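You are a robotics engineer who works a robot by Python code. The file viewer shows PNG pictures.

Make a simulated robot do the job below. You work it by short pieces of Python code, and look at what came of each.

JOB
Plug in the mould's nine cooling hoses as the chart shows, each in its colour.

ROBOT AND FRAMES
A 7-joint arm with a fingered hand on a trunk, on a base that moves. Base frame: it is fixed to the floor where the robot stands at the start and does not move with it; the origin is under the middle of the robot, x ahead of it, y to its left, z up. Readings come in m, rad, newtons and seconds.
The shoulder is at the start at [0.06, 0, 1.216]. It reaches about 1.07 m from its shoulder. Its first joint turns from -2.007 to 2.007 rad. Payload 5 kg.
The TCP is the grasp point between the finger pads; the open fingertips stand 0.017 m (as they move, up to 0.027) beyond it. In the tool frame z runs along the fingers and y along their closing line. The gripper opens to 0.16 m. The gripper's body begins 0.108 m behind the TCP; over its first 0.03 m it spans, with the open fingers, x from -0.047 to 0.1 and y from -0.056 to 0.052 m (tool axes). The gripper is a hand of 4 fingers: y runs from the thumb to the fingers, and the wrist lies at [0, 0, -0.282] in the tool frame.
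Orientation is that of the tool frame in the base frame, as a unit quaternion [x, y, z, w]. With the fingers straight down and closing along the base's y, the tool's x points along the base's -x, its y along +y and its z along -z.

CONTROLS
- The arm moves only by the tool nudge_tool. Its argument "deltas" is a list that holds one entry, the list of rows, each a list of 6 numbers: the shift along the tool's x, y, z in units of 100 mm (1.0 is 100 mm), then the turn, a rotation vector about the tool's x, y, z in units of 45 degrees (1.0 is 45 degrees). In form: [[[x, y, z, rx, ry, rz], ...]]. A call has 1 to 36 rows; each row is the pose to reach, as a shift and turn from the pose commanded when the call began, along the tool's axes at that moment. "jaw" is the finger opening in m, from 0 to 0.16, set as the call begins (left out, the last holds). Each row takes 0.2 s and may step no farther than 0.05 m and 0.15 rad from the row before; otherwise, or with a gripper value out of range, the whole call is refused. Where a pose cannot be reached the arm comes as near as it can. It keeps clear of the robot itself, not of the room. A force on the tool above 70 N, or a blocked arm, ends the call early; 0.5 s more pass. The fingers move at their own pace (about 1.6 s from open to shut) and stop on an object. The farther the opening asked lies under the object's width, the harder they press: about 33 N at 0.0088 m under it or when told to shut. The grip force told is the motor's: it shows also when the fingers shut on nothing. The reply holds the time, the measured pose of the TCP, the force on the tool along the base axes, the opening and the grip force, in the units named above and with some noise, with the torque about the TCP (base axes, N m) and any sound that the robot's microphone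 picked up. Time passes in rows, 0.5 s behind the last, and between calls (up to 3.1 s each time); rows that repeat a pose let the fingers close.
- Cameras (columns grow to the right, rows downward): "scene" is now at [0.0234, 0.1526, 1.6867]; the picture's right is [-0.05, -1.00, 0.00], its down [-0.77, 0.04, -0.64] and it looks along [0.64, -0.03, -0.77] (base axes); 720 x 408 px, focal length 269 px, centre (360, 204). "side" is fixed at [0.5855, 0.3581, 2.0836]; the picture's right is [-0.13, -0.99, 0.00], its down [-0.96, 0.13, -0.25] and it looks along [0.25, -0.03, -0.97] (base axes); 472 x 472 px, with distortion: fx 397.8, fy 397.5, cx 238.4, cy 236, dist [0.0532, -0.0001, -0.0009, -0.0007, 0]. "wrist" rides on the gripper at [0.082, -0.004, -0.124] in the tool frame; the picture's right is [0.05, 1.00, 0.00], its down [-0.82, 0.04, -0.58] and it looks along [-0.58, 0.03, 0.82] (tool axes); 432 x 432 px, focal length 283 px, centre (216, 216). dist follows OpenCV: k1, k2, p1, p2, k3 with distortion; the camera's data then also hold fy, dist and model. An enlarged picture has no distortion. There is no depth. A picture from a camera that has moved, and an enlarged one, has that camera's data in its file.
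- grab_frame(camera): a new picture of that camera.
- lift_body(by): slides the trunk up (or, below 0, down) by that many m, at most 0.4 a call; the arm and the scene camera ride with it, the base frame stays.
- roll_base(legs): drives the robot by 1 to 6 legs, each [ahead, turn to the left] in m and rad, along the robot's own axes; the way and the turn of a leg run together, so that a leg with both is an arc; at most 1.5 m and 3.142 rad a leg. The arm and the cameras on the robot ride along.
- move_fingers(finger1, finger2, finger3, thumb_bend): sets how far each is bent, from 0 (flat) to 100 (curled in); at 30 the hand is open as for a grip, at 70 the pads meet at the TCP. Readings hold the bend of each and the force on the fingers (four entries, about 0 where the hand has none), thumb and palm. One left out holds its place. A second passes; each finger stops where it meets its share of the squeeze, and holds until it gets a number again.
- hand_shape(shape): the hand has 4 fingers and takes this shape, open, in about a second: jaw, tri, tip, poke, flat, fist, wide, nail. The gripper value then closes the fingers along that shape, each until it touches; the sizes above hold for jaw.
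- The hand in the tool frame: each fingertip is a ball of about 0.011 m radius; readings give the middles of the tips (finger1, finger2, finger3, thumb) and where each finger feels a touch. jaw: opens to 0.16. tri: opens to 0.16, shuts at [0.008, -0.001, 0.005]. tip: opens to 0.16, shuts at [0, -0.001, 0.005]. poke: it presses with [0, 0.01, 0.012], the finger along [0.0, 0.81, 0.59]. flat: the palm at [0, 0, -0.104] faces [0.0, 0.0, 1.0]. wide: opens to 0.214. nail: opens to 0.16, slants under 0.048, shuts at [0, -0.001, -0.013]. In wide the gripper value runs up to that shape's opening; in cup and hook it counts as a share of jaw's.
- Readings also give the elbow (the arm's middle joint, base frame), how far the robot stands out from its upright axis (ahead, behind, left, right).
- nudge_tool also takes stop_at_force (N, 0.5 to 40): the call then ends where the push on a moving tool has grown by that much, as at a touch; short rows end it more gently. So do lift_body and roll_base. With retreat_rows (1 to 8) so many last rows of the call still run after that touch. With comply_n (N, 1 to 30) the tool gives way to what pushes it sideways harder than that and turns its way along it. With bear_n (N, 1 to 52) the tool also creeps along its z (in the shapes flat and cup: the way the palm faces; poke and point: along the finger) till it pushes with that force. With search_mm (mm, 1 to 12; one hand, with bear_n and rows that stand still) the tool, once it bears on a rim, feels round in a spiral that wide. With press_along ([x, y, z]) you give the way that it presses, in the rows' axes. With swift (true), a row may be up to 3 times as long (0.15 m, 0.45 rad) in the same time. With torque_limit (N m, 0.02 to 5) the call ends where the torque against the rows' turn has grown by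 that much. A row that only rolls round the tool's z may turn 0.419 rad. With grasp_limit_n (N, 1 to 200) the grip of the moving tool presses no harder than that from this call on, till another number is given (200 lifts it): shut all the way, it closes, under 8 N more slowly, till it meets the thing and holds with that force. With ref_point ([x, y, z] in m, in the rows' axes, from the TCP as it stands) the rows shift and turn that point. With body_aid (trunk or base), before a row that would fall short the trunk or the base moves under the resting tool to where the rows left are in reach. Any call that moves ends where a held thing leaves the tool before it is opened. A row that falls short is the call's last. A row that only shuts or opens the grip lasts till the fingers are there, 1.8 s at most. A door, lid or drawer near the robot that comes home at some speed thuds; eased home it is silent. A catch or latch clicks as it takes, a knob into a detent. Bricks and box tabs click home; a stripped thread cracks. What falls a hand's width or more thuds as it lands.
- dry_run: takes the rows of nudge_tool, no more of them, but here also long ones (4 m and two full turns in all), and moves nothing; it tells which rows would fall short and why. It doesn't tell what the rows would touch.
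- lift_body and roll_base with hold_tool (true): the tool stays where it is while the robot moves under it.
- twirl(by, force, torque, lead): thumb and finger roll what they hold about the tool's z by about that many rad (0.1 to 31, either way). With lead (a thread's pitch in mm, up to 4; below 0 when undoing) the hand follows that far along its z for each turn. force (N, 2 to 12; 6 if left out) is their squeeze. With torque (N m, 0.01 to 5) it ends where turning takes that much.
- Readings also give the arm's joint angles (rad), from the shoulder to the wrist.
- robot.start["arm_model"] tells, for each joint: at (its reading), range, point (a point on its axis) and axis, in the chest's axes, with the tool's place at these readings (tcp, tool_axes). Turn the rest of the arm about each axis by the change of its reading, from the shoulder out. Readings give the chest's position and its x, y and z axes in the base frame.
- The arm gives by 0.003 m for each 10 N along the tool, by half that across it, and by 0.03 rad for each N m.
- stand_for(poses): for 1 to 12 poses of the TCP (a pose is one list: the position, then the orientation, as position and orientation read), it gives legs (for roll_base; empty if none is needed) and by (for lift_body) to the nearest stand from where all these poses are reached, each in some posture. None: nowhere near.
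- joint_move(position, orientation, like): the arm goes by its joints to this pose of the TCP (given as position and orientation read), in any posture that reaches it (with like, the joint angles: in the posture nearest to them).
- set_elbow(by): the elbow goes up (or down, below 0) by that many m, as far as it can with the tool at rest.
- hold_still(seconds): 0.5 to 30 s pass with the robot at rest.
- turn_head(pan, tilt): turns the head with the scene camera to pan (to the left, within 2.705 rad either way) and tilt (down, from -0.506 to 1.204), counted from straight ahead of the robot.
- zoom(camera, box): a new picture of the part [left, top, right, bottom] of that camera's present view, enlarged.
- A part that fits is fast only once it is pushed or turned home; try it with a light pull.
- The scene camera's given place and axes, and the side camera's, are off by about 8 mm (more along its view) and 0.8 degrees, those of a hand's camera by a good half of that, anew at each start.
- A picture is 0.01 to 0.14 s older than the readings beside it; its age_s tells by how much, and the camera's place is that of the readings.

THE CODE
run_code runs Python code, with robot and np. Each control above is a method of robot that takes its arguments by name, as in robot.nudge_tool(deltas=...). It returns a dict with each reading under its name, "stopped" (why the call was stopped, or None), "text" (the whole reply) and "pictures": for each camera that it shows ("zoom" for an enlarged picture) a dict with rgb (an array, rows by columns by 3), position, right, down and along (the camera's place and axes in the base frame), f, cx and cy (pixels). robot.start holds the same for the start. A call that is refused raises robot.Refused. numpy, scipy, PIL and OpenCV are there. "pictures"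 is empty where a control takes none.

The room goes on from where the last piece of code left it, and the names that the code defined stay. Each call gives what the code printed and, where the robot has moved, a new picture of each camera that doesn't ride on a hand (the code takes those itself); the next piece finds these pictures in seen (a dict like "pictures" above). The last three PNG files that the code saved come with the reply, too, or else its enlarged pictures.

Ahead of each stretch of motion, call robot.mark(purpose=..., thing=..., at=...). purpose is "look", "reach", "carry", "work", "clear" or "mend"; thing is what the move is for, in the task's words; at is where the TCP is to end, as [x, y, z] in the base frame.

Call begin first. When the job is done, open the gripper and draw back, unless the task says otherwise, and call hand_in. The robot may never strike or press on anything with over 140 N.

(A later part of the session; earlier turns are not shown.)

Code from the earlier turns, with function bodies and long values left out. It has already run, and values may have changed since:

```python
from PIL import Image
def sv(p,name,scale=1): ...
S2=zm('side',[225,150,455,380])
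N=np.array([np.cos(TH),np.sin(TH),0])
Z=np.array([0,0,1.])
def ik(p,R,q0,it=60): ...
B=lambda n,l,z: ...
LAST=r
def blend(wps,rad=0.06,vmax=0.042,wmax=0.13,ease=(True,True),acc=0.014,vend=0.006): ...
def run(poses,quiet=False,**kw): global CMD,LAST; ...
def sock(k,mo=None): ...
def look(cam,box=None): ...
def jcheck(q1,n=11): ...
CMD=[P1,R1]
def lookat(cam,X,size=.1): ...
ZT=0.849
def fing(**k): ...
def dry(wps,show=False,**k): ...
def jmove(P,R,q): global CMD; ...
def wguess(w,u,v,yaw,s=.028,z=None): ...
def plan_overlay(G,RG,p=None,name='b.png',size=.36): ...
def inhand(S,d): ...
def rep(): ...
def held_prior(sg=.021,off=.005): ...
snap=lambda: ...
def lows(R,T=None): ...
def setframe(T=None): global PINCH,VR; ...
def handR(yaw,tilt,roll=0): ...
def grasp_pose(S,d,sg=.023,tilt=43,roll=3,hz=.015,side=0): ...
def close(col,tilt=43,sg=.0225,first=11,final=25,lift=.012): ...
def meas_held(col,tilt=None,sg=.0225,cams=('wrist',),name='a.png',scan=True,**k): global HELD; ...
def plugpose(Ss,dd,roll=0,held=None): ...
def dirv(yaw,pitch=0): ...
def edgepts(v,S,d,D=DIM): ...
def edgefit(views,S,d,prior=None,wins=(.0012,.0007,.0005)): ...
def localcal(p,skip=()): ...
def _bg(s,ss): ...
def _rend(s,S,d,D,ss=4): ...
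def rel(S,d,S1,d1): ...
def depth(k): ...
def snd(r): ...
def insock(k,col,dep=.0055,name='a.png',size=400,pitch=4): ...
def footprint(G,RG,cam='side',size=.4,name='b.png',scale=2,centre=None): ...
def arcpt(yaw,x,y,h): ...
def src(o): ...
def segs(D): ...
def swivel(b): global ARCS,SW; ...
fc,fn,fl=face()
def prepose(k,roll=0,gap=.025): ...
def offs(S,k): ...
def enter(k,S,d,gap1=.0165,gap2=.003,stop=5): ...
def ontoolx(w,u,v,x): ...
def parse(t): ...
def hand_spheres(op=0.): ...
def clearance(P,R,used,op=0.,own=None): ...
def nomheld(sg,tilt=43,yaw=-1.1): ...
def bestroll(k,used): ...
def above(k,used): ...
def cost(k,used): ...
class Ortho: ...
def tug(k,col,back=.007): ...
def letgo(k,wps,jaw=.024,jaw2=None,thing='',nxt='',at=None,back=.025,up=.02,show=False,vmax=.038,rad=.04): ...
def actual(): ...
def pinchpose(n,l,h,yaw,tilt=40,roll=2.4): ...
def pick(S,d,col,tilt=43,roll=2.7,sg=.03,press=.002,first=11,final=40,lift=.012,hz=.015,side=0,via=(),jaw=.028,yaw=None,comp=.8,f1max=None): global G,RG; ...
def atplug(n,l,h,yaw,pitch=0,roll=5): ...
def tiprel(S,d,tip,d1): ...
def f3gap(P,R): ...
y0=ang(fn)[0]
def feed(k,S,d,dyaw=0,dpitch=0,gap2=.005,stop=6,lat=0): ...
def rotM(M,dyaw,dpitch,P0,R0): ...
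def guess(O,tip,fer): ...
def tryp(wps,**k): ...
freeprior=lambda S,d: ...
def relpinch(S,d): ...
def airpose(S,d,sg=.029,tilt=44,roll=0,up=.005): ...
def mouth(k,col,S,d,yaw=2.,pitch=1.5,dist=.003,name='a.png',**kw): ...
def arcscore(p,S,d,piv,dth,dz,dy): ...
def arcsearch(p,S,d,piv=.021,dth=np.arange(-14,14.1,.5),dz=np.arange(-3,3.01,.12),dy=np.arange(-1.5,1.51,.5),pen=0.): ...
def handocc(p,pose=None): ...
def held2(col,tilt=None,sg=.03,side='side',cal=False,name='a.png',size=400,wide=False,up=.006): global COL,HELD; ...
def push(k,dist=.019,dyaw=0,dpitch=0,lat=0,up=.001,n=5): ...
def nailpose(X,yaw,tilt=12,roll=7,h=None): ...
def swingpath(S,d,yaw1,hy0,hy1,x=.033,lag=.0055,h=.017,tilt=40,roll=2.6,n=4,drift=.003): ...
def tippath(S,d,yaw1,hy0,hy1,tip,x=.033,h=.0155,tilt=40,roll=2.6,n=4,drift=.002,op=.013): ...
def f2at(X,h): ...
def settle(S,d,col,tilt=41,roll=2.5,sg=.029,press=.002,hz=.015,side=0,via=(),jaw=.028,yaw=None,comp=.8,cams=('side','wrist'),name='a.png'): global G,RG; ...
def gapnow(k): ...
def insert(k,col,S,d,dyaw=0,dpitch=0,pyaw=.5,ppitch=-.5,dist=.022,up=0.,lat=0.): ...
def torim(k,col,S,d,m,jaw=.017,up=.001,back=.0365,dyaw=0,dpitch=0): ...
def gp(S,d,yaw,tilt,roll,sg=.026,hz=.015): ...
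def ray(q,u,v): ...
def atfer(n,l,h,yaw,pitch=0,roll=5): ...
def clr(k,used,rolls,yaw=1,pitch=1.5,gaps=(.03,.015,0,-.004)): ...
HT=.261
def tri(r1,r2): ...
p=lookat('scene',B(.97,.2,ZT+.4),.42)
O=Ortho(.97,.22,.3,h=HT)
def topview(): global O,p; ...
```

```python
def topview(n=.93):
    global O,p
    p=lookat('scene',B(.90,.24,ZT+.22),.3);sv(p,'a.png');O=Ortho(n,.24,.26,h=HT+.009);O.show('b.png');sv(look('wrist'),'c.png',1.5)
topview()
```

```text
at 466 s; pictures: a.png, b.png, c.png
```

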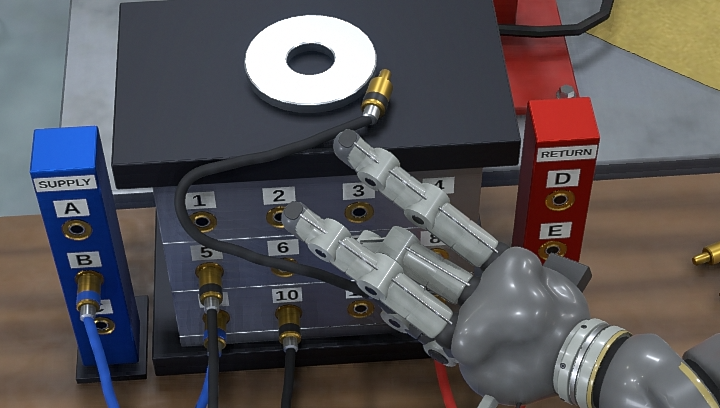

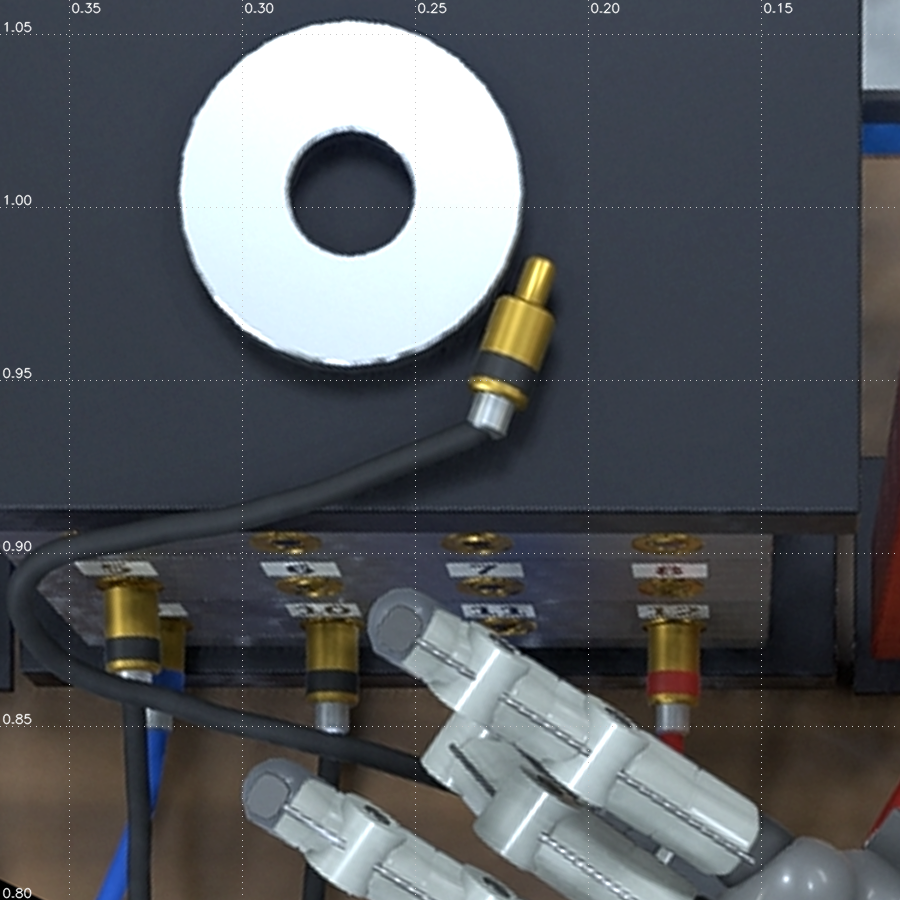

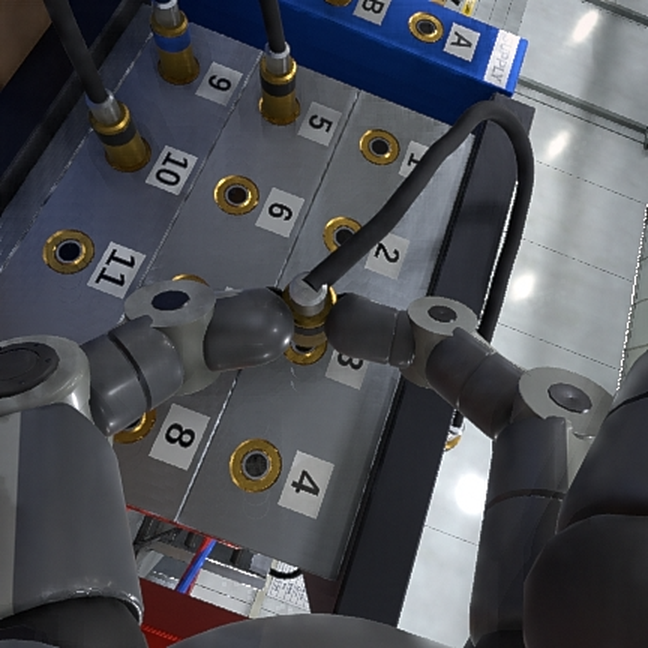

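```python
Pe,Re=plugpose(sock('8')-fn*.032,dirv(y0,3),72)
r=run(dry([atfer(.85,.205,.145,1,3,72),(Pe,Re)],rad=.02,vmax=.011,acc=.003));rep()
S,d,im=held2('k',cal=True,size=450,name='c.png');print(offs(S+d*.014,'8'),'f3',f3gap(*actual()))
p=lookat('scene',B(.90,.24,ZT+.20),.3);sv(p,'a.png');O=Ortho(.93,.24,.26,h=HT+.009);O.show('b.png')
```

```text
t 468.1 nl [0.873  0.1853 0.9735] err [-1.2428  2.9599  0.1996] F [-0.3  0.2 -0.5] T [-0.    0.02  0.02] gap 0.1258 grip 26.2 q [ 0.82  1.54  0.56  1.61 -1.39 -0.97  0.03]  {'heard': 'thud'}
 pinch z 0.9734 ff [0.0, 25.8, 0.1, 0.1, 26.4, 0.0] touch [None, [0.001, 0.0059, -0.0023], None, [0.0008, -0.0105, -0.0026]] tips [[28.9, 119.0, -10.1], [-0.5, 12.5, -10.5], [-30.2, 123.4, -13.7], [-0.6, -18.6, -14.0]]
sockets 3 [-0.3  1.1] [0.4 0.3]
plug [0.8976 0.1769 0.9729] (-13.4, 8.1) (11.0, -0.5, -0.4, 1.0, 'alt', 10.7) (5.4, 2.8, -0.9, 1.0) | back 30.8 up 10.2, y -2.7, tilt 27.1 yaw -0.8
[-11.9  -5.6   0.9] f3 0.03744709902545852
at 468 s; pictures: scene, side, c.png, a.png, b.png
```

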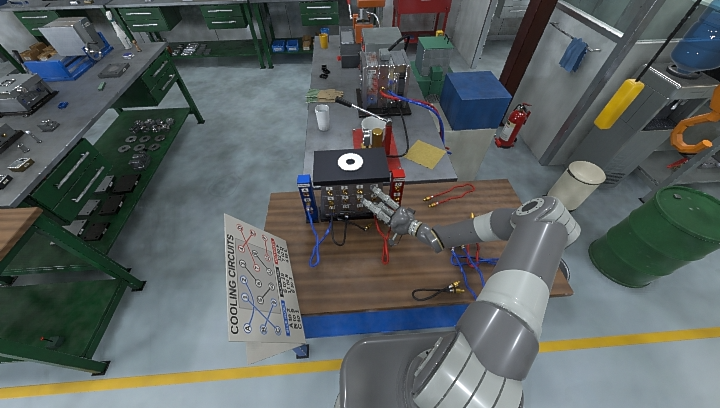

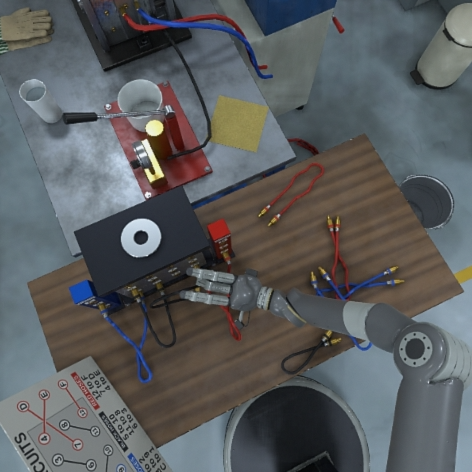

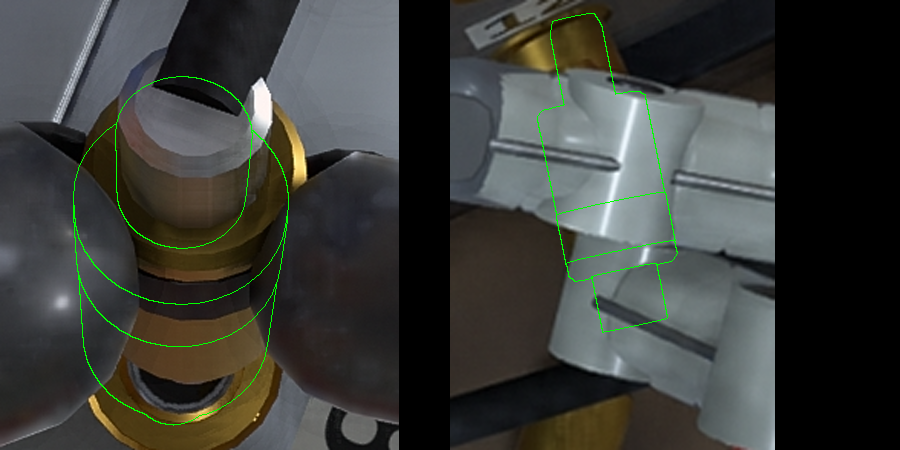

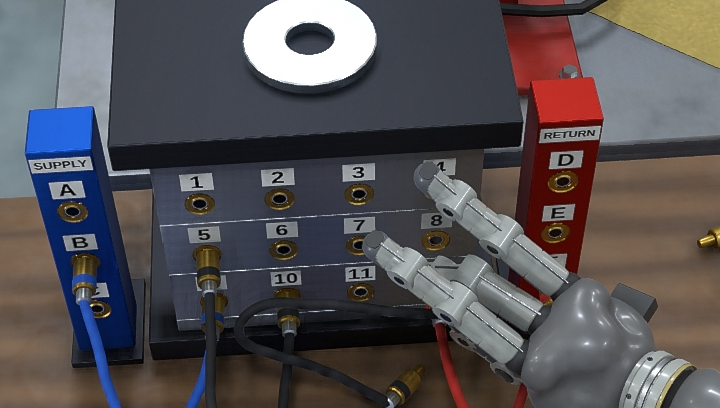

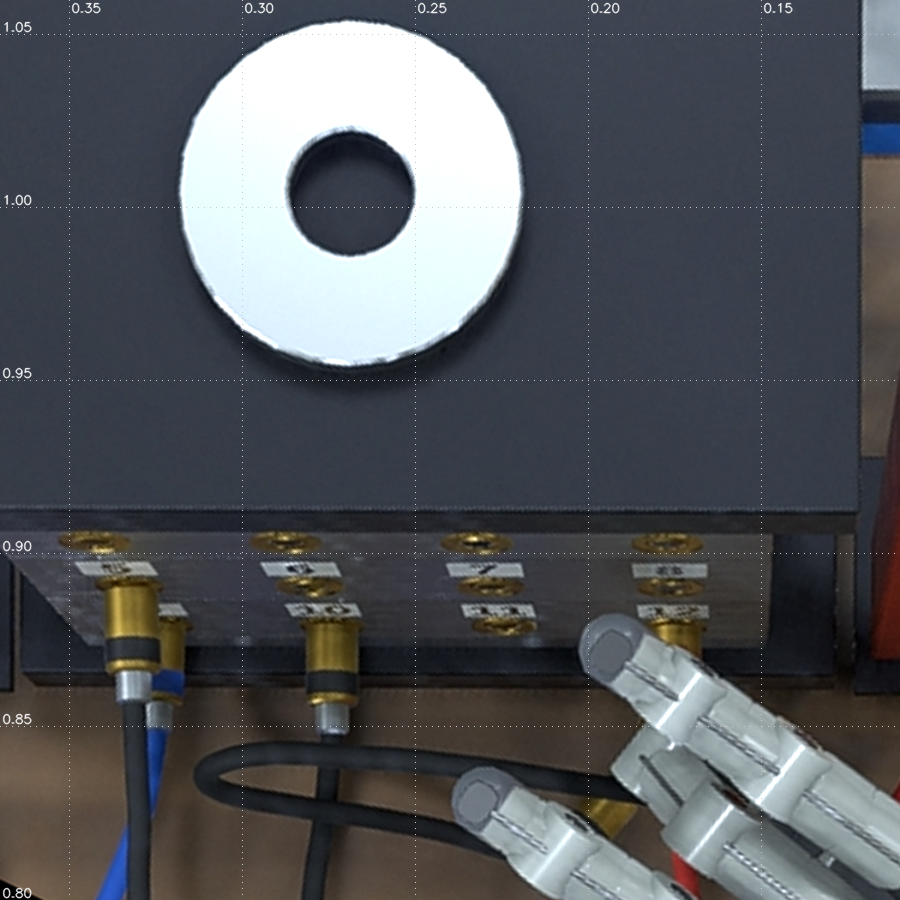

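```python
HELD=(np.array([-0.0143,-0.0016,0.0091]),np.array([-0.7479,-0.029,0.6632]))
S,d,im=held2('k',cal=True,size=450,name='c.png',side=None);print(HELD)
p=lookat('scene',B(.80,.26,ZT+.05),.3);sv(p,'a.png');O=Ortho(.78,.26,.3);O.show('b.png')
```

```text
sockets 3 [-0.3  1.1] [0.4 0.3]
plug [0.8894 0.1823 0.9726] (0.2, 7.0) (11.3, 3.5, -0.9, 1.0, 'alt', 10.8) (12.3, 0.0, 0.0, -0.0) | back 24.1 up 7.8, y -1.6, tilt 40.3 yaw 2.1
(array([-0.0139, -0.0009,  0.0095]), array([-0.7618,  0.0374,  0.6467]))
at 468 s; pictures: c.png, a.png, b.png
```

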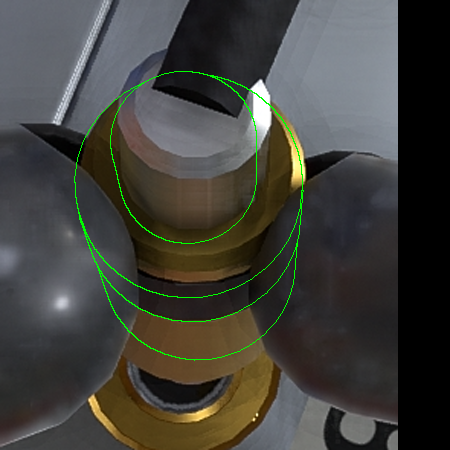

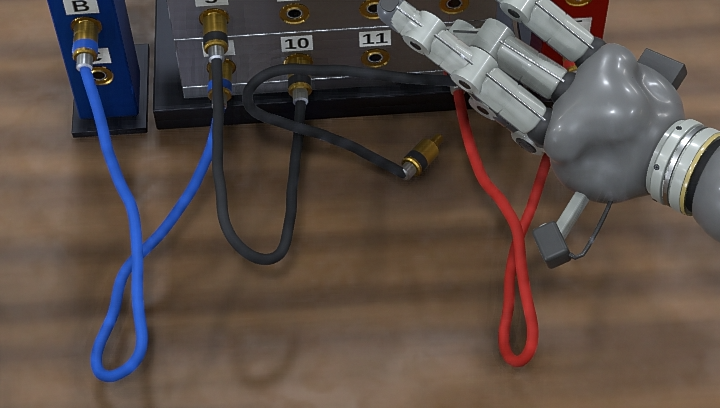

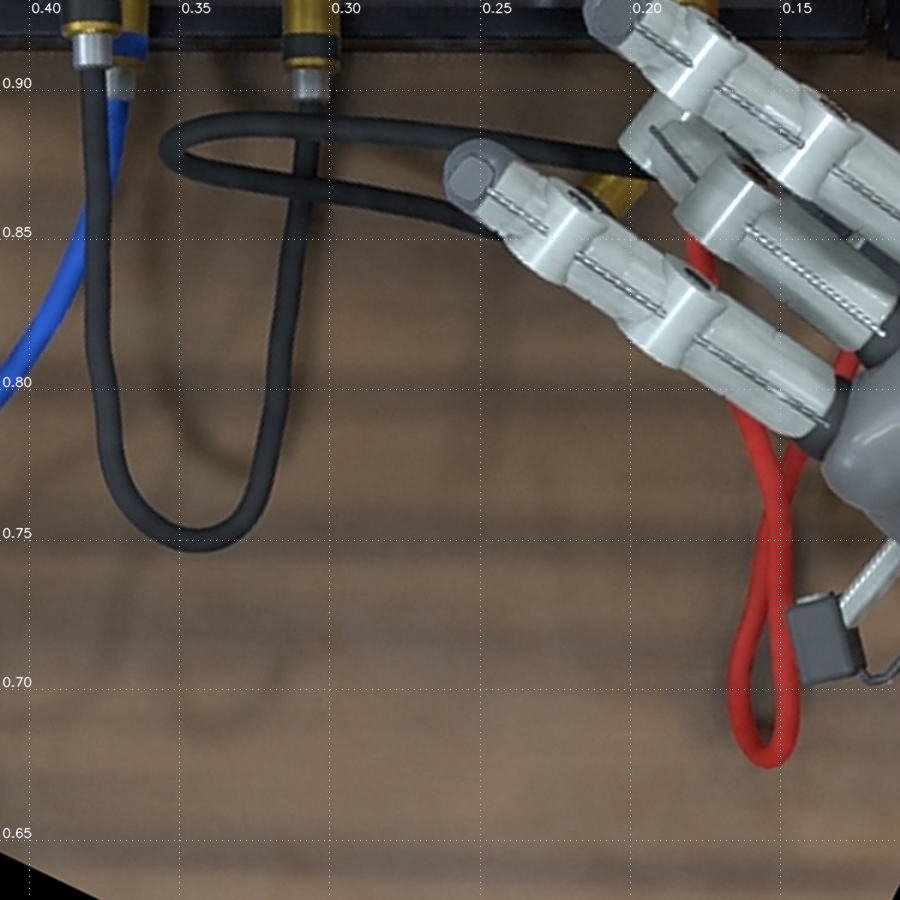

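```python
p=lookat('scene',B(.57,-.04,ZT+.01),.2);sv(p,'a.png');O=Ortho(.60,-.06,.3);O.show('b.png')
Image.fromarray(S2['rgb']).resize((S2['rgb'].shape[1]*3//2,S2['rgb'].shape[0]*3//2),Image.LANCZOS).save('c.png')
```

```text
at 468 s; pictures: a.png, b.png, c.png
```

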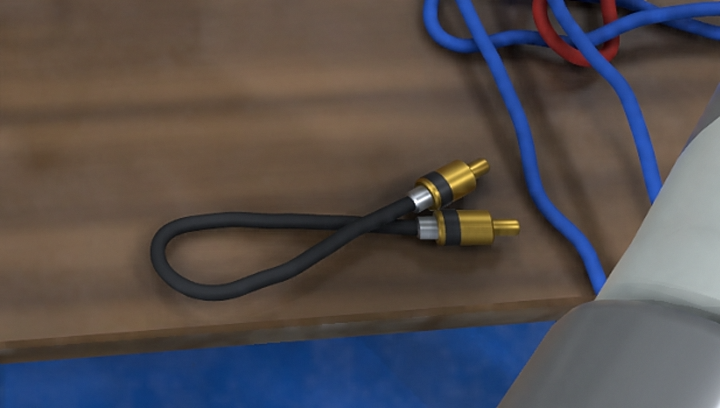

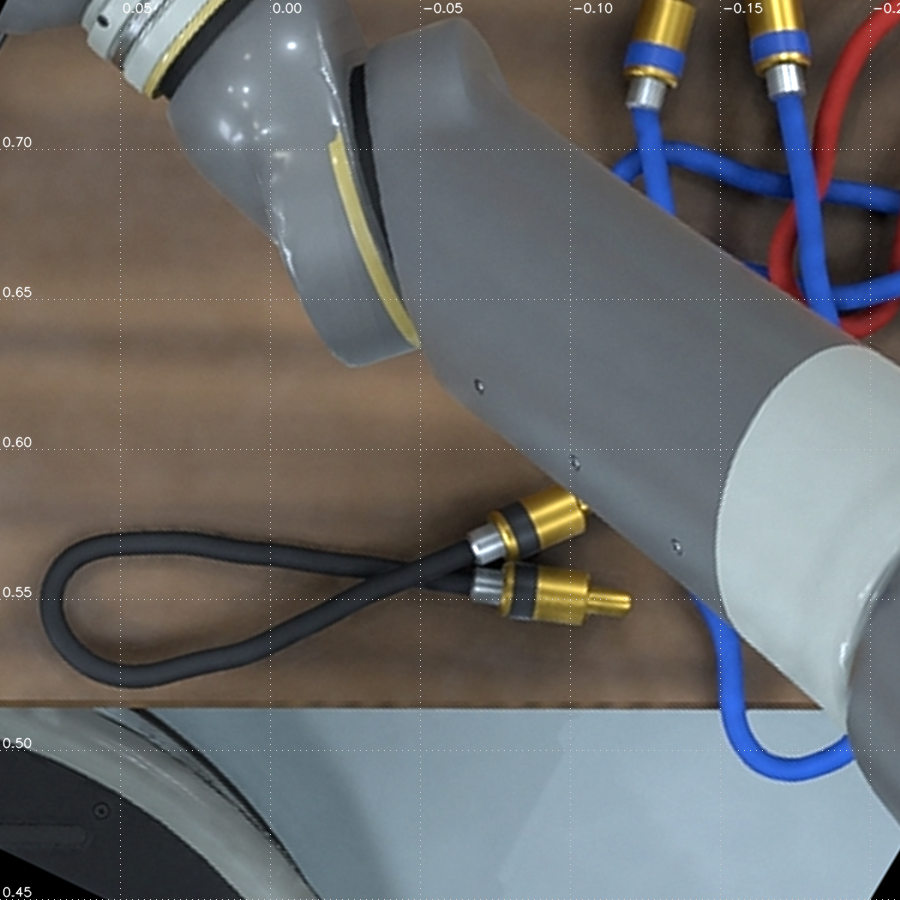

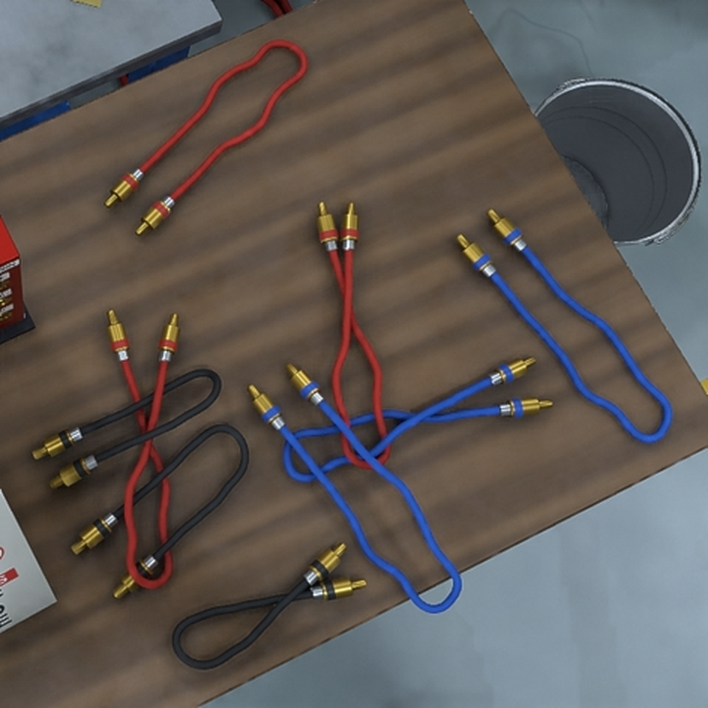

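```python
HELD=(np.array([-0.0143,-0.0016,0.0091]),np.array([-0.7479,-0.029,0.6632]))
Gt,Rt=pinchpose(.923,.215,HT+.015,0,43,2.7)
wps=[atfer(.84,.20,.20,0,1,45),atfer(.845,.213,.31,0,0,8),(Gt+Z*.03,Rt)]
robot.mark(purpose='mend',thing='black plug, turned in the pinch',at=Gt.tolist())
r=run(dry(wps,rad=.035,vmax=.025,acc=.006,show=True));rep()
S,d,im=held2('k',tilt=32,sg=.026,up=.009,wide=True,size=450,name='c.png');print(HELD)
p=lookat('scene',B(.85,.24,ZT+.12),.4);sv(p,'a.png')
```

```text
14 rows
[[ 0.82  1.49  0.57  1.66 -1.35 -0.92 -0.04  0.  ]
 [ 0.76  1.21  0.59  1.92 -1.02 -0.68 -0.48  0.  ]
 [ 0.48  0.82  0.46  2.09 -0.52 -0.52 -0.85  0.  ]
 [ 0.01  0.57  0.11  2.09 -0.17 -0.3  -1.15  0.  ]
 [-0.13  0.64 -0.02  1.93 -0.11 -0.22 -1.23  0.  ]]
t 471.8 nl [0.9308 0.2197 1.1459] err [-1.0282  1.8485  0.1946] F [-0.2  0.1 -1.1] T [-0.03  0.02 -0.02] gap 0.1258 grip 26.3 q [-0.13  0.66 -0.02  1.91 -0.16 -0.21 -1.19]  
 pinch z 1.1541 ff [0.0, 26.0, 0.1, 0.0, 26.2, 0.1] touch [None, [0.0016, 0.0064, -0.0023], None, [0.001, -0.0108, -0.0031]] tips [[28.9, 119.0, -10.1], [-0.5, 12.5, -10.5], [-30.2, 123.4, -13.7], [-0.6, -18.6, -14.0]]
plug [0.9482 0.2172 1.1498] (0.5, 11.6) (36.4, 1.0, -0.5, -1.0, 'alt', 22.2) (36.8, 0.0, 0.0, 0.2) | back 24.2 up 9.1, y -1.8, tilt 31.2 yaw -1.2
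(array([-0.0165, -0.0022,  0.0083]), array([-0.855 , -0.0208,  0.5182]))
at 473 s; pictures: scene, side, c.png, a.png
```

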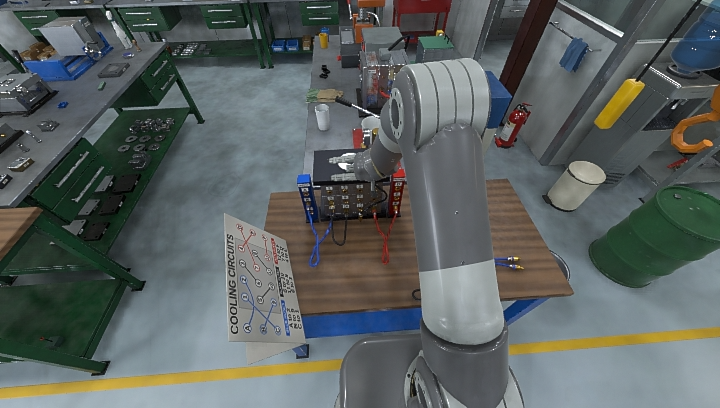

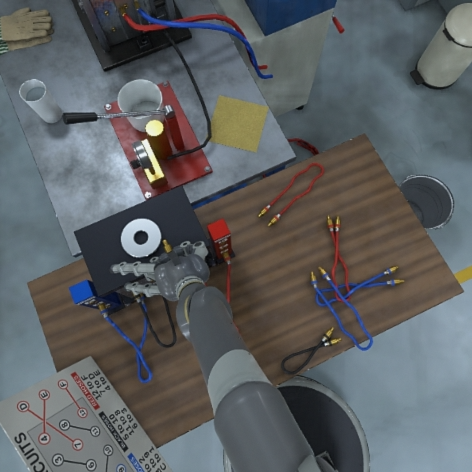

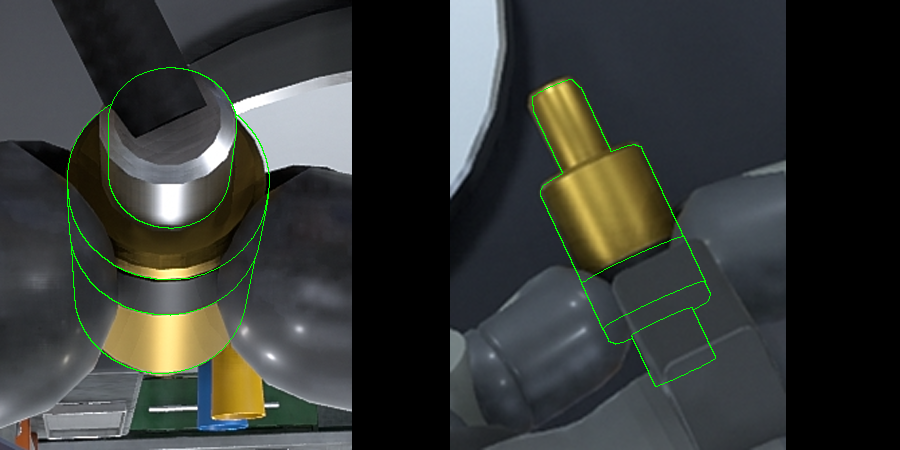

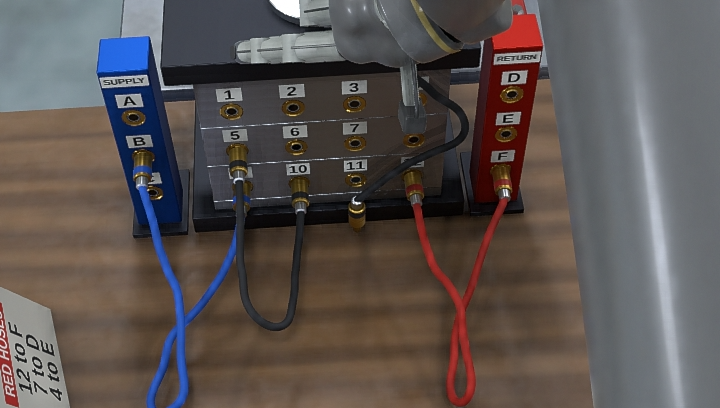

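```python
Gt,Rt=pinchpose(.927,.213,HT+.015,0,43,2.7)
ps=blend([tuple(CMD),(Gt+Z*.012,Rt)],vmax=.01)+[(Gt+Z*z,Rt) for z in (.008,.005,.002,-.001,-.003,-.004)]
r=run(ps,stop_at_force=22);rep()
S,d,im=held2('k',tilt=42,sg=.025,up=.0065,wide=True,size=450,name='c.png');print(HELD)
```

```text
t 475.7 nl [0.9352 0.2176 1.1196] err [-0.5843  1.6686  7.8946] F [-1.2 -0.  17.4] T [-0.04  0.14  0.02] gap 0.126 grip 32.3 q [-0.15  0.72 -0.04  1.88 -0.14 -0.26 -1.18]  
 pinch z 1.1293 ff [0.0, 32.6, 0.0, 0.0, 32.3, 0.0] touch [None, [0.0009, 0.0071, -0.0022], None, [0.0005, -0.011, -0.0034]] tips [[28.9, 119.0, -10.1], [-0.5, 12.5, -10.5], [-30.2, 123.4, -13.7], [-0.6, -18.6, -14.0]]
plug [0.9525 0.2158 1.1233] (-0.3, 3.6) (31.1, 2.5, -0.8, -0.5, 'alt', 19.9) (30.5, 0.0, 0.1, 0.2) | back 23.3 up 7.2, y -1.3, tilt 39.5 yaw -2.8
(array([-0.0139, -0.0023,  0.0083]), array([-0.7698, -0.0489,  0.6364]))
at 476 s; pictures: scene, side, c.png
```

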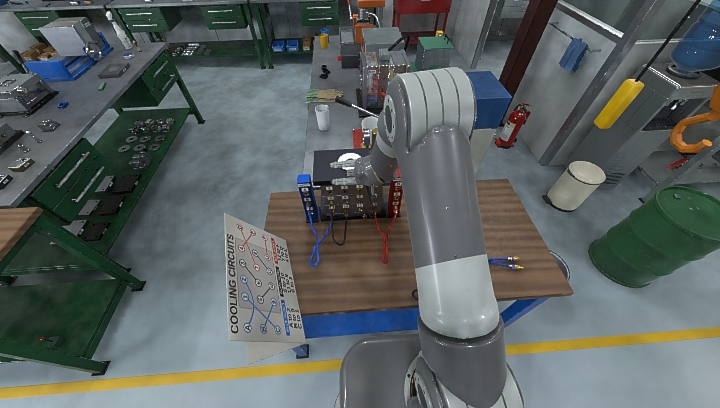

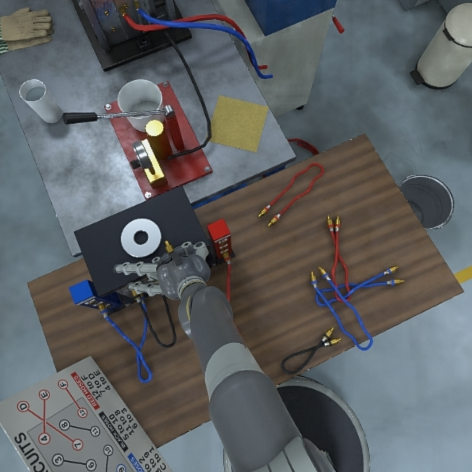

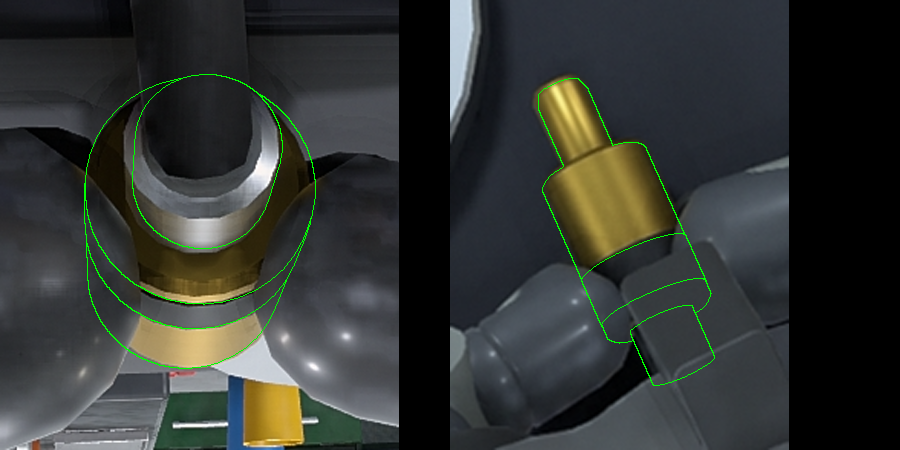

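```python
wps=[(CMD[0]+Z*.03-N*.005,CMD[1]),atfer(.82,.225,.325,15,0,5),atfer(.70,.22,.325,55,0,5),atfer(.635,.20,.315,75,0,5)]
robot.mark(purpose='carry',thing='black hose plug to port 11, its other plug trailing in the lane',at=plugpose(sock('11'),dirv(y0,2.9),55)[0].tolist())
r=run(dry(wps,rad=.03,vmax=.02,wmax=.09,acc=.004,show=True));rep()
```

```text
21 rows
[[-0.15  0.72 -0.05  1.88 -0.14 -0.25 -1.18  0.  ]
 [-0.06  0.62  0.05  1.96 -0.24 -0.21 -1.2   0.  ]
 [ 0.23  0.53  0.34  2.09 -0.5  -0.16 -1.2   0.  ]
 [ 0.7   0.59  0.8   2.18 -0.87 -0.05 -1.26  0.  ]
 [ 1.09  0.88  1.21  2.23 -1.1   0.26 -1.62  0.  ]
 [ 1.25  1.11  1.37  2.24 -1.1   0.57 -2.09  0.  ]
 [ 1.33  1.24  1.43  2.25 -1.08  0.8  -2.48  0.  ]]
t 480.6 nl [0.6375 0.2212 1.1615] err [-1.3188  0.595  -0.2346] F [-0.2 -0.  -0.8] T [-0.01  0.   -0.01] gap 0.1259 grip 26.5 q [ 1.35  1.25  1.42  2.26 -1.05  0.88 -2.62]  
 pinch z 1.1711 ff [0.0, 26.5, 0.1, 0.1, 26.5, 0.0] touch [None, [0.002, 0.0062, -0.0024], None, [0.0012, -0.0117, -0.0033]] tips [[28.9, 119.0, -10.1], [-0.5, 12.5, -10.5], [-30.2, 123.4, -13.7], [-0.6, -18.6, -14.0]]
at 481 s; pictures: scene, side
```

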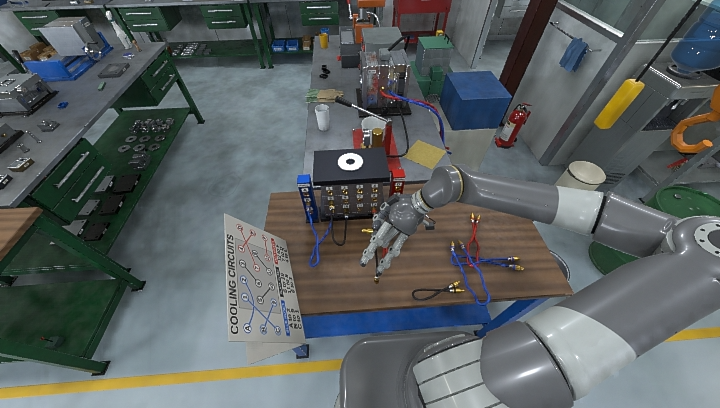

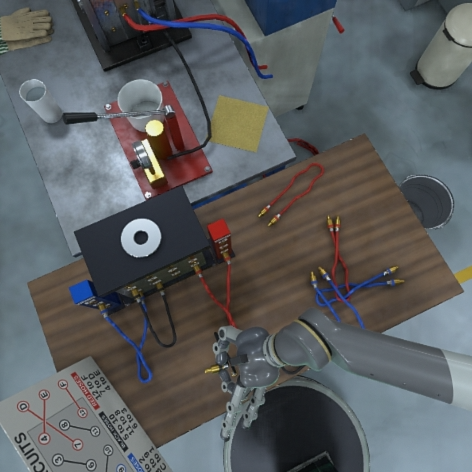

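```python
def laneview(n=.68,l=.24,h=.1):
    global O,p
    p=lookat('scene',B(n,l,ZT+h),.4);sv(p,'a.png');O=Ortho(n,l,.4);O.show('b.png');sv(look('wrist'),'c.png',1.5)
laneview()
```

```text
at 486 s; pictures: a.png, b.png, c.png
```

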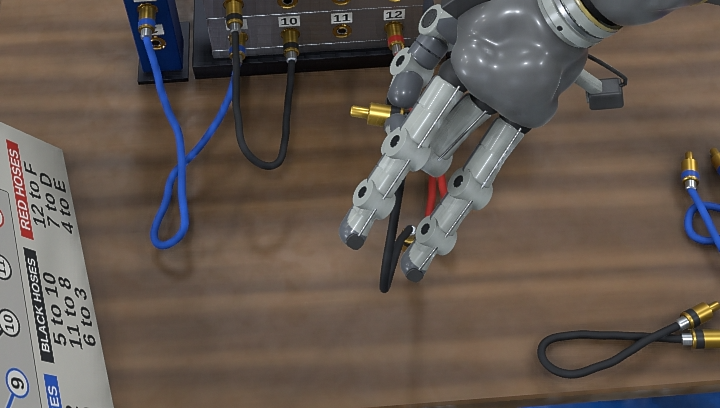

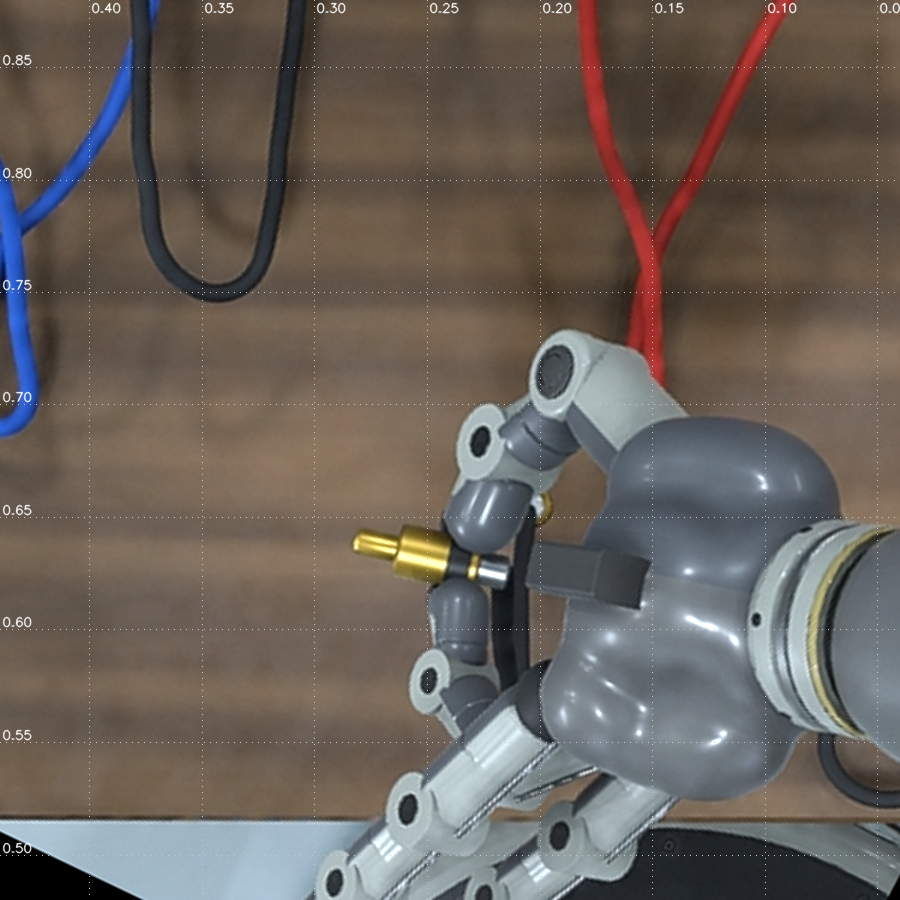

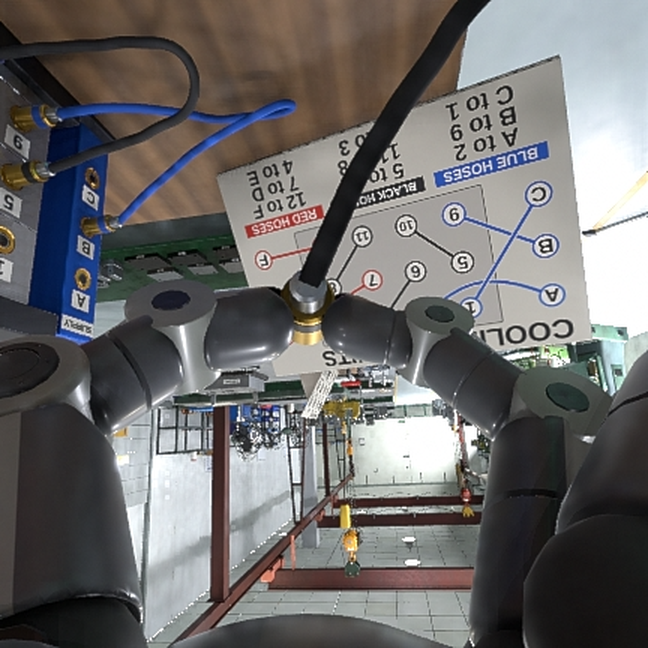

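```python
S,d,im=held2('k',size=450,name='c.png')
wD=[atfer(.615,.215,.255,72,0,5),atfer(.615,.30,.24,68,0,8),atfer(.685,.33,.22,48,0,20),atfer(.76,.29,.17,22,0,40)]
wE=[atfer(.81,.25,.105,5,2,54),plugpose(sock('11')-fn*.03,dirv(y0+.2,2.9),55)]
ps=tryp(wD+wE,rad=.03,vmax=.02,wmax=.09)
```

```text
plug [0.6446 0.2364 1.1634] (73.2, 2.4) (28.3, 3.0, -1.1, 0.0, 'alt', 17.4) (24.9, -0.2, 0.1, 0.6) | back 23.3 up 8.4, y -1.3, tilt 36.8 yaw -4.8
27 would fall short: row 25, 26, 27 (row 25: the arm would meet the robot's body; short by 0.01 m and 0.017 rad; another posture of the arm reaches the last pose; with body_aid the robot looks for a place from which the rows are in reach)
[[ 1.34  1.25  1.4   2.27 -1.07  0.84 -2.58  0.  ]
 [ 1.29  1.24  1.31  2.31 -1.13  0.73 -2.49  0.  ]
 [ 1.2   1.22  1.25  2.33 -1.18  0.62 -2.33  0.  ]
 [ 1.08  1.19  1.2   2.33 -1.21  0.51 -2.12  0.  ]
 [ 0.98  1.18  1.15  2.29 -1.21  0.42 -1.94  0.  ]
 [ 0.92  1.2   1.11  2.21 -1.18  0.35 -1.78  0.  ]
 [ 0.89  1.25  1.08  2.14 -1.13  0.29 -1.67  0.  ]
 [ 0.93  1.34  1.06  2.09 -1.09  0.25 -1.63  0.  ]
 [ 0.97  1.43  1.05  2.03 -1.05  0.22 -1.59  0.  ]
 [ 1.01  1.54  1.04  1.97 -1.01  0.18 -1.57  0.  ]
 [ 1.08  1.7   1.05  1.9  -1.01  0.16 -1.6   0.  ]
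 [ 1.15  1.87  1.08  1.81 -1.01  0.17 -1.66  0.  ]
 [ 1.16  2.    1.12  1.7  -1.02  0.18 -1.72  0.  ]
 [ 1.14  2.09  1.17  1.6  -1.03  0.2  -1.77  0.  ]]
at 486 s; pictures: scene, side, c.png
```

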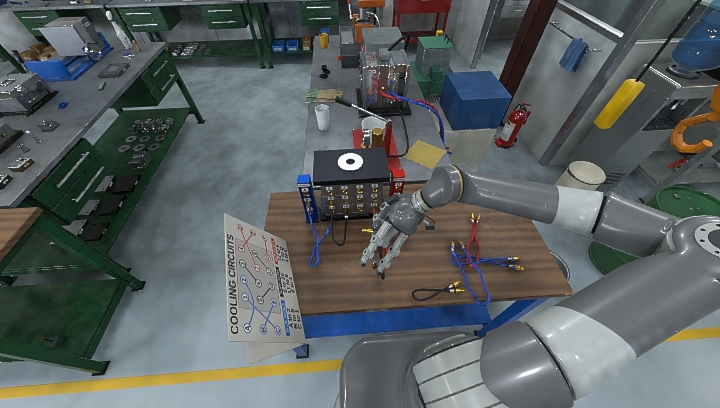

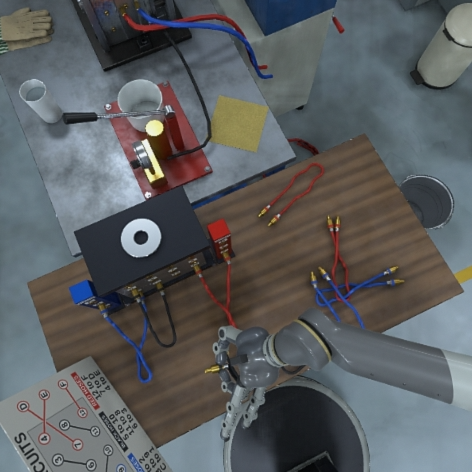

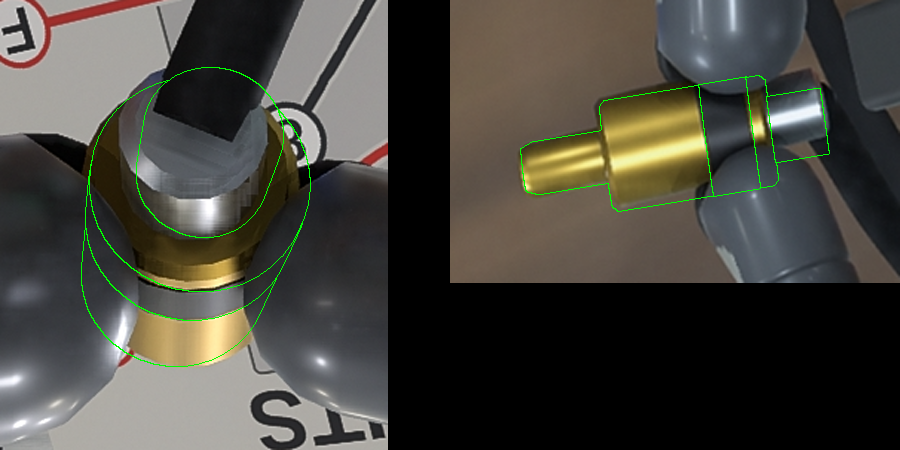

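```python
Pj,Rj=atfer(.64,.21,.315,73,0,5)
c=np.array(LAST['chest position']);Rc=np.array(LAST['chest axes']).T
qj,e=ik(Rc.T@(Pj-c),Rc.T@Rj,np.array([0.15,0.55,-0.02,2.25,-1.7,-.95,-0.65]));print(qj.round(2),e)
jcheck(qj)
```

```text
[ 0.11  0.41 -0.08  2.24 -1.88 -1.   -0.5 ] 1.531841699313811e-05
0.0 tcp [0.637 0.221 1.161] z [ 0.06  0.64 -0.76] x [-0.21 -0.74 -0.64] wrist [0.62 0.04 1.38] elbow [ 0.34 -0.22  1.49]
0.1 tcp [0.655 0.223 1.11 ] z [ 0.11  0.56 -0.82] x [-0.27 -0.78 -0.56] wrist [0.62 0.07 1.34] elbow [ 0.38 -0.19  1.52]
0.2 tcp [0.67  0.22  1.071] z [ 0.17  0.49 -0.86] x [-0.31 -0.8  -0.51] wrist [0.62 0.08 1.31] elbow [ 0.41 -0.16  1.54]
0.3 tcp [0.684 0.217 1.047] z [ 0.22  0.44 -0.87] x [-0.32 -0.81 -0.49] wrist [0.62 0.09 1.29] elbow [ 0.44 -0.13  1.56]
0.4 tcp [0.696 0.214 1.036] z [ 0.27  0.43 -0.86] x [-0.31 -0.81 -0.5 ] wrist [0.62 0.09 1.28] elbow [ 0.46 -0.09  1.59]
0.5 tcp [0.704 0.214 1.037] z [ 0.3   0.44 -0.85] x [-0.28 -0.81 -0.52] wrist [0.62 0.09 1.28] elbow [ 0.47 -0.05  1.61]
0.6 tcp [0.707 0.217 1.049] z [ 0.31  0.47 -0.83] x [-0.25 -0.8  -0.55] wrist [0.62 0.08 1.28] elbow [ 0.47 -0.01  1.64]
0.7 tcp [0.703 0.222 1.07 ] z [ 0.29  0.51 -0.81] x [-0.22 -0.79 -0.58] wrist [0.62 0.08 1.3 ] elbow [0.47 0.02 1.66]
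0.8 tcp [0.692 0.227 1.096] z [ 0.24  0.56 -0.8 ] x [-0.2  -0.77 -0.6 ] wrist [0.63 0.07 1.32] elbow [0.46 0.06 1.68]
0.9 tcp [0.672 0.23  1.128] z [ 0.16  0.59 -0.79] x [-0.2  -0.76 -0.61] wrist [0.63 0.06 1.35] elbow [0.44 0.09 1.7 ]
1.0 tcp [0.644 0.23  1.163] z [ 0.06  0.61 -0.79] x [-0.22 -0.77 -0.61] wrist [0.63 0.06 1.39] elbow [0.41 0.11 1.71]
at 486 s; pictures: none, as the robot has not moved
```

```python
def jtry(P,R,q0,n=7):
    c=np.array(LAST['chest position']);Rc=np.array(LAST['chest axes']).T
    q,e=ik(Rc.T@(P-c),Rc.T@R,np.array(q0));print(q.round(2),round(e,4));jcheck(q,n);return q
for pose,q0 in ((atfer(.63,.30,.235,68,0,8),[0.15,0.55,-0.02,2.25,-1.5,-.85,-0.65]),(atfer(.63,.30,.235,68,0,8),[0.7,0.8,0.6,2.3,-1.5,-.35,-1.2]),(atfer(.63,.29,.25,60,0,15),[0.8,0.9,0.7,2.3,-1.3,-.3,-1.2])):
    jtry(*pose,q0)
```

```text
[-0.    0.6   0.03  2.29 -1.57 -0.77 -0.72] 0.0
0.0 tcp [0.637 0.221 1.161] z [ 0.06  0.64 -0.76] x [-0.21 -0.74 -0.64] wrist [0.62 0.04 1.38] elbow [ 0.34 -0.22  1.49]
0.2 tcp [0.647 0.247 1.086] z [ 0.08  0.55 -0.83] x [-0.3  -0.78 -0.54] wrist [0.62 0.09 1.32] elbow [ 0.41 -0.17  1.52]
0.3 tcp [0.652 0.261 1.035] z [ 0.13  0.48 -0.87] x [-0.34 -0.8  -0.49] wrist [0.62 0.12 1.28] elbow [ 0.46 -0.11  1.55]
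0.5 tcp [0.656 0.27  1.011] z [ 0.17  0.47 -0.87] x [-0.35 -0.8  -0.5 ] wrist [0.61 0.14 1.26] elbow [ 0.49 -0.05  1.58]
0.7 tcp [0.659 0.283 1.014] z [ 0.19  0.49 -0.85] x [-0.33 -0.78 -0.53] wrist [0.61 0.14 1.25] elbow [0.51 0.02 1.62]
0.8 tcp [0.654 0.3   1.04 ] z [ 0.16  0.55 -0.82] x [-0.32 -0.76 -0.57] wrist [0.61 0.14 1.27] elbow [0.5  0.08 1.64]
1.0 tcp [0.636 0.32  1.083] z [ 0.08  0.62 -0.78] x [-0.31 -0.73 -0.61] wrist [0.61 0.15 1.3 ] elbow [0.48 0.14 1.67]
[ 0.44  0.67  0.51  2.29 -1.94 -0.47 -0.62] 0.0001
0.0 tcp [0.637 0.221 1.161] z [ 0.06  0.64 -0.76] x [-0.21 -0.74 -0.64] wrist [0.62 0.04 1.38] elbow [ 0.34 -0.22  1.49]
0.2 tcp [0.664 0.229 1.109] z [ 0.14  0.54 -0.83] x [-0.29 -0.78 -0.55] wrist [0.62 0.08 1.34] elbow [ 0.39 -0.18  1.52]
0.3 tcp [0.685 0.241 1.078] z [ 0.22  0.48 -0.85] x [-0.33 -0.78 -0.53] wrist [0.62 0.11 1.32] elbow [ 0.43 -0.15  1.55]
0.5 tcp [0.695 0.259 1.064] z [ 0.27  0.48 -0.83] x [-0.33 -0.77 -0.55] wrist [0.62 0.12 1.3 ] elbow [ 0.45 -0.1   1.58]
0.7 tcp [0.692 0.283 1.063] z [ 0.27  0.52 -0.81] x [-0.31 -0.75 -0.59] wrist [0.62 0.14 1.29] elbow [ 0.47 -0.06  1.61]
0.8 tcp [0.672 0.306 1.07 ] z [ 0.2   0.58 -0.79] x [-0.3  -0.73 -0.62] wrist [0.61 0.14 1.29] elbow [ 0.48 -0.01  1.63]
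1.0 tcp [0.636 0.32  1.083] z [ 0.08  0.62 -0.78] x [-0.31 -0.73 -0.61] wrist [0.61 0.15 1.3 ] elbow [0.47 0.04 1.66]
[ 0.54  0.67  0.57  2.28 -2.01 -0.51 -0.39] 0.0002
0.0 tcp [0.637 0.221 1.161] z [ 0.06  0.64 -0.76] x [-0.21 -0.74 -0.64] wrist [0.62 0.04 1.38] elbow [ 0.34 -0.22  1.49]
0.2 tcp [0.67  0.224 1.113] z [ 0.16  0.54 -0.83] x [-0.32 -0.76 -0.56] wrist [0.62 0.07 1.35] elbow [ 0.38 -0.19  1.52]
0.3 tcp [0.696 0.232 1.087] z [ 0.26  0.48 -0.84] x [-0.38 -0.74 -0.55] wrist [0.62 0.1  1.32] elbow [ 0.42 -0.15  1.55]
0.5 tcp [0.709 0.25  1.078] z [ 0.32  0.49 -0.81] x [-0.4  -0.71 -0.58] wrist [0.62 0.11 1.31] elbow [ 0.44 -0.11  1.58]
0.7 tcp [0.705 0.274 1.08 ] z [ 0.31  0.55 -0.78] x [-0.4  -0.66 -0.63] wrist [0.62 0.12 1.3 ] elbow [ 0.46 -0.07  1.61]
0.8 tcp [0.68  0.297 1.087] z [ 0.23  0.61 -0.76] x [-0.43 -0.64 -0.64] wrist [0.62 0.12 1.3 ] elbow [ 0.47 -0.03  1.63]
1.0 tcp [0.638 0.309 1.098] z [ 0.08  0.65 -0.76] x [-0.48 -0.64 -0.6 ] wrist [0.62 0.13 1.31] elbow [0.46 0.02 1.66]
at 486 s; pictures: none, as the robot has not moved
```

```python
Pj,Rj=atfer(.625,.30,.235,68,0,8)
qj=jtry(Pj,Rj,[0.7,0.8,0.6,2.3,-1.5,-.35,-1.2],3)
r=jmove(Pj,Rj,qj);snd(r);rep()
```

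```text
[ 0.45  0.67  0.52  2.3  -1.93 -0.46 -0.64] 0.0001
0.0 tcp [0.637 0.221 1.161] z [ 0.06  0.64 -0.76] x [-0.21 -0.74 -0.64] wrist [0.62 0.04 1.38] elbow [ 0.34 -0.22  1.49]
0.5 tcp [0.692 0.26  1.065] z [ 0.27  0.48 -0.83] x [-0.33 -0.77 -0.55] wrist [0.62 0.12 1.3 ] elbow [ 0.45 -0.1   1.58]
1.0 tcp [0.631 0.32  1.083] z [ 0.08  0.62 -0.78] x [-0.31 -0.73 -0.61] wrist [0.61 0.15 1.3 ] elbow [0.47 0.04 1.66]
Traceback (most recent call last):
  File "code232", line 4, in <module>
    r=jmove(Pj,Rj,qj);snd(r);rep()
  File "code37", line 4, in jmove
    r=other(robot.joint_move(position=np.array(P).tolist(),orientation=Ro.from_matrix(R).as_quat().tolist(),like=np.array(q).tolist()));CMD=[np.array(P),R];brief(r);return r
            ~~~~~~~~~~~~~~~~^^^^^^^^^^^^^^^^^^^^^^^^^^^^^^^^^^^^^^^^^^^^^^^^^^^^^^^^^^^^^^^^^^^^^^^^^^^^^^^^^^^^^^^^^^^^^^^^^^^^^^^^^^
Refused: it found no way there; nothing moved
at 486 s; pictures: scene, side
```

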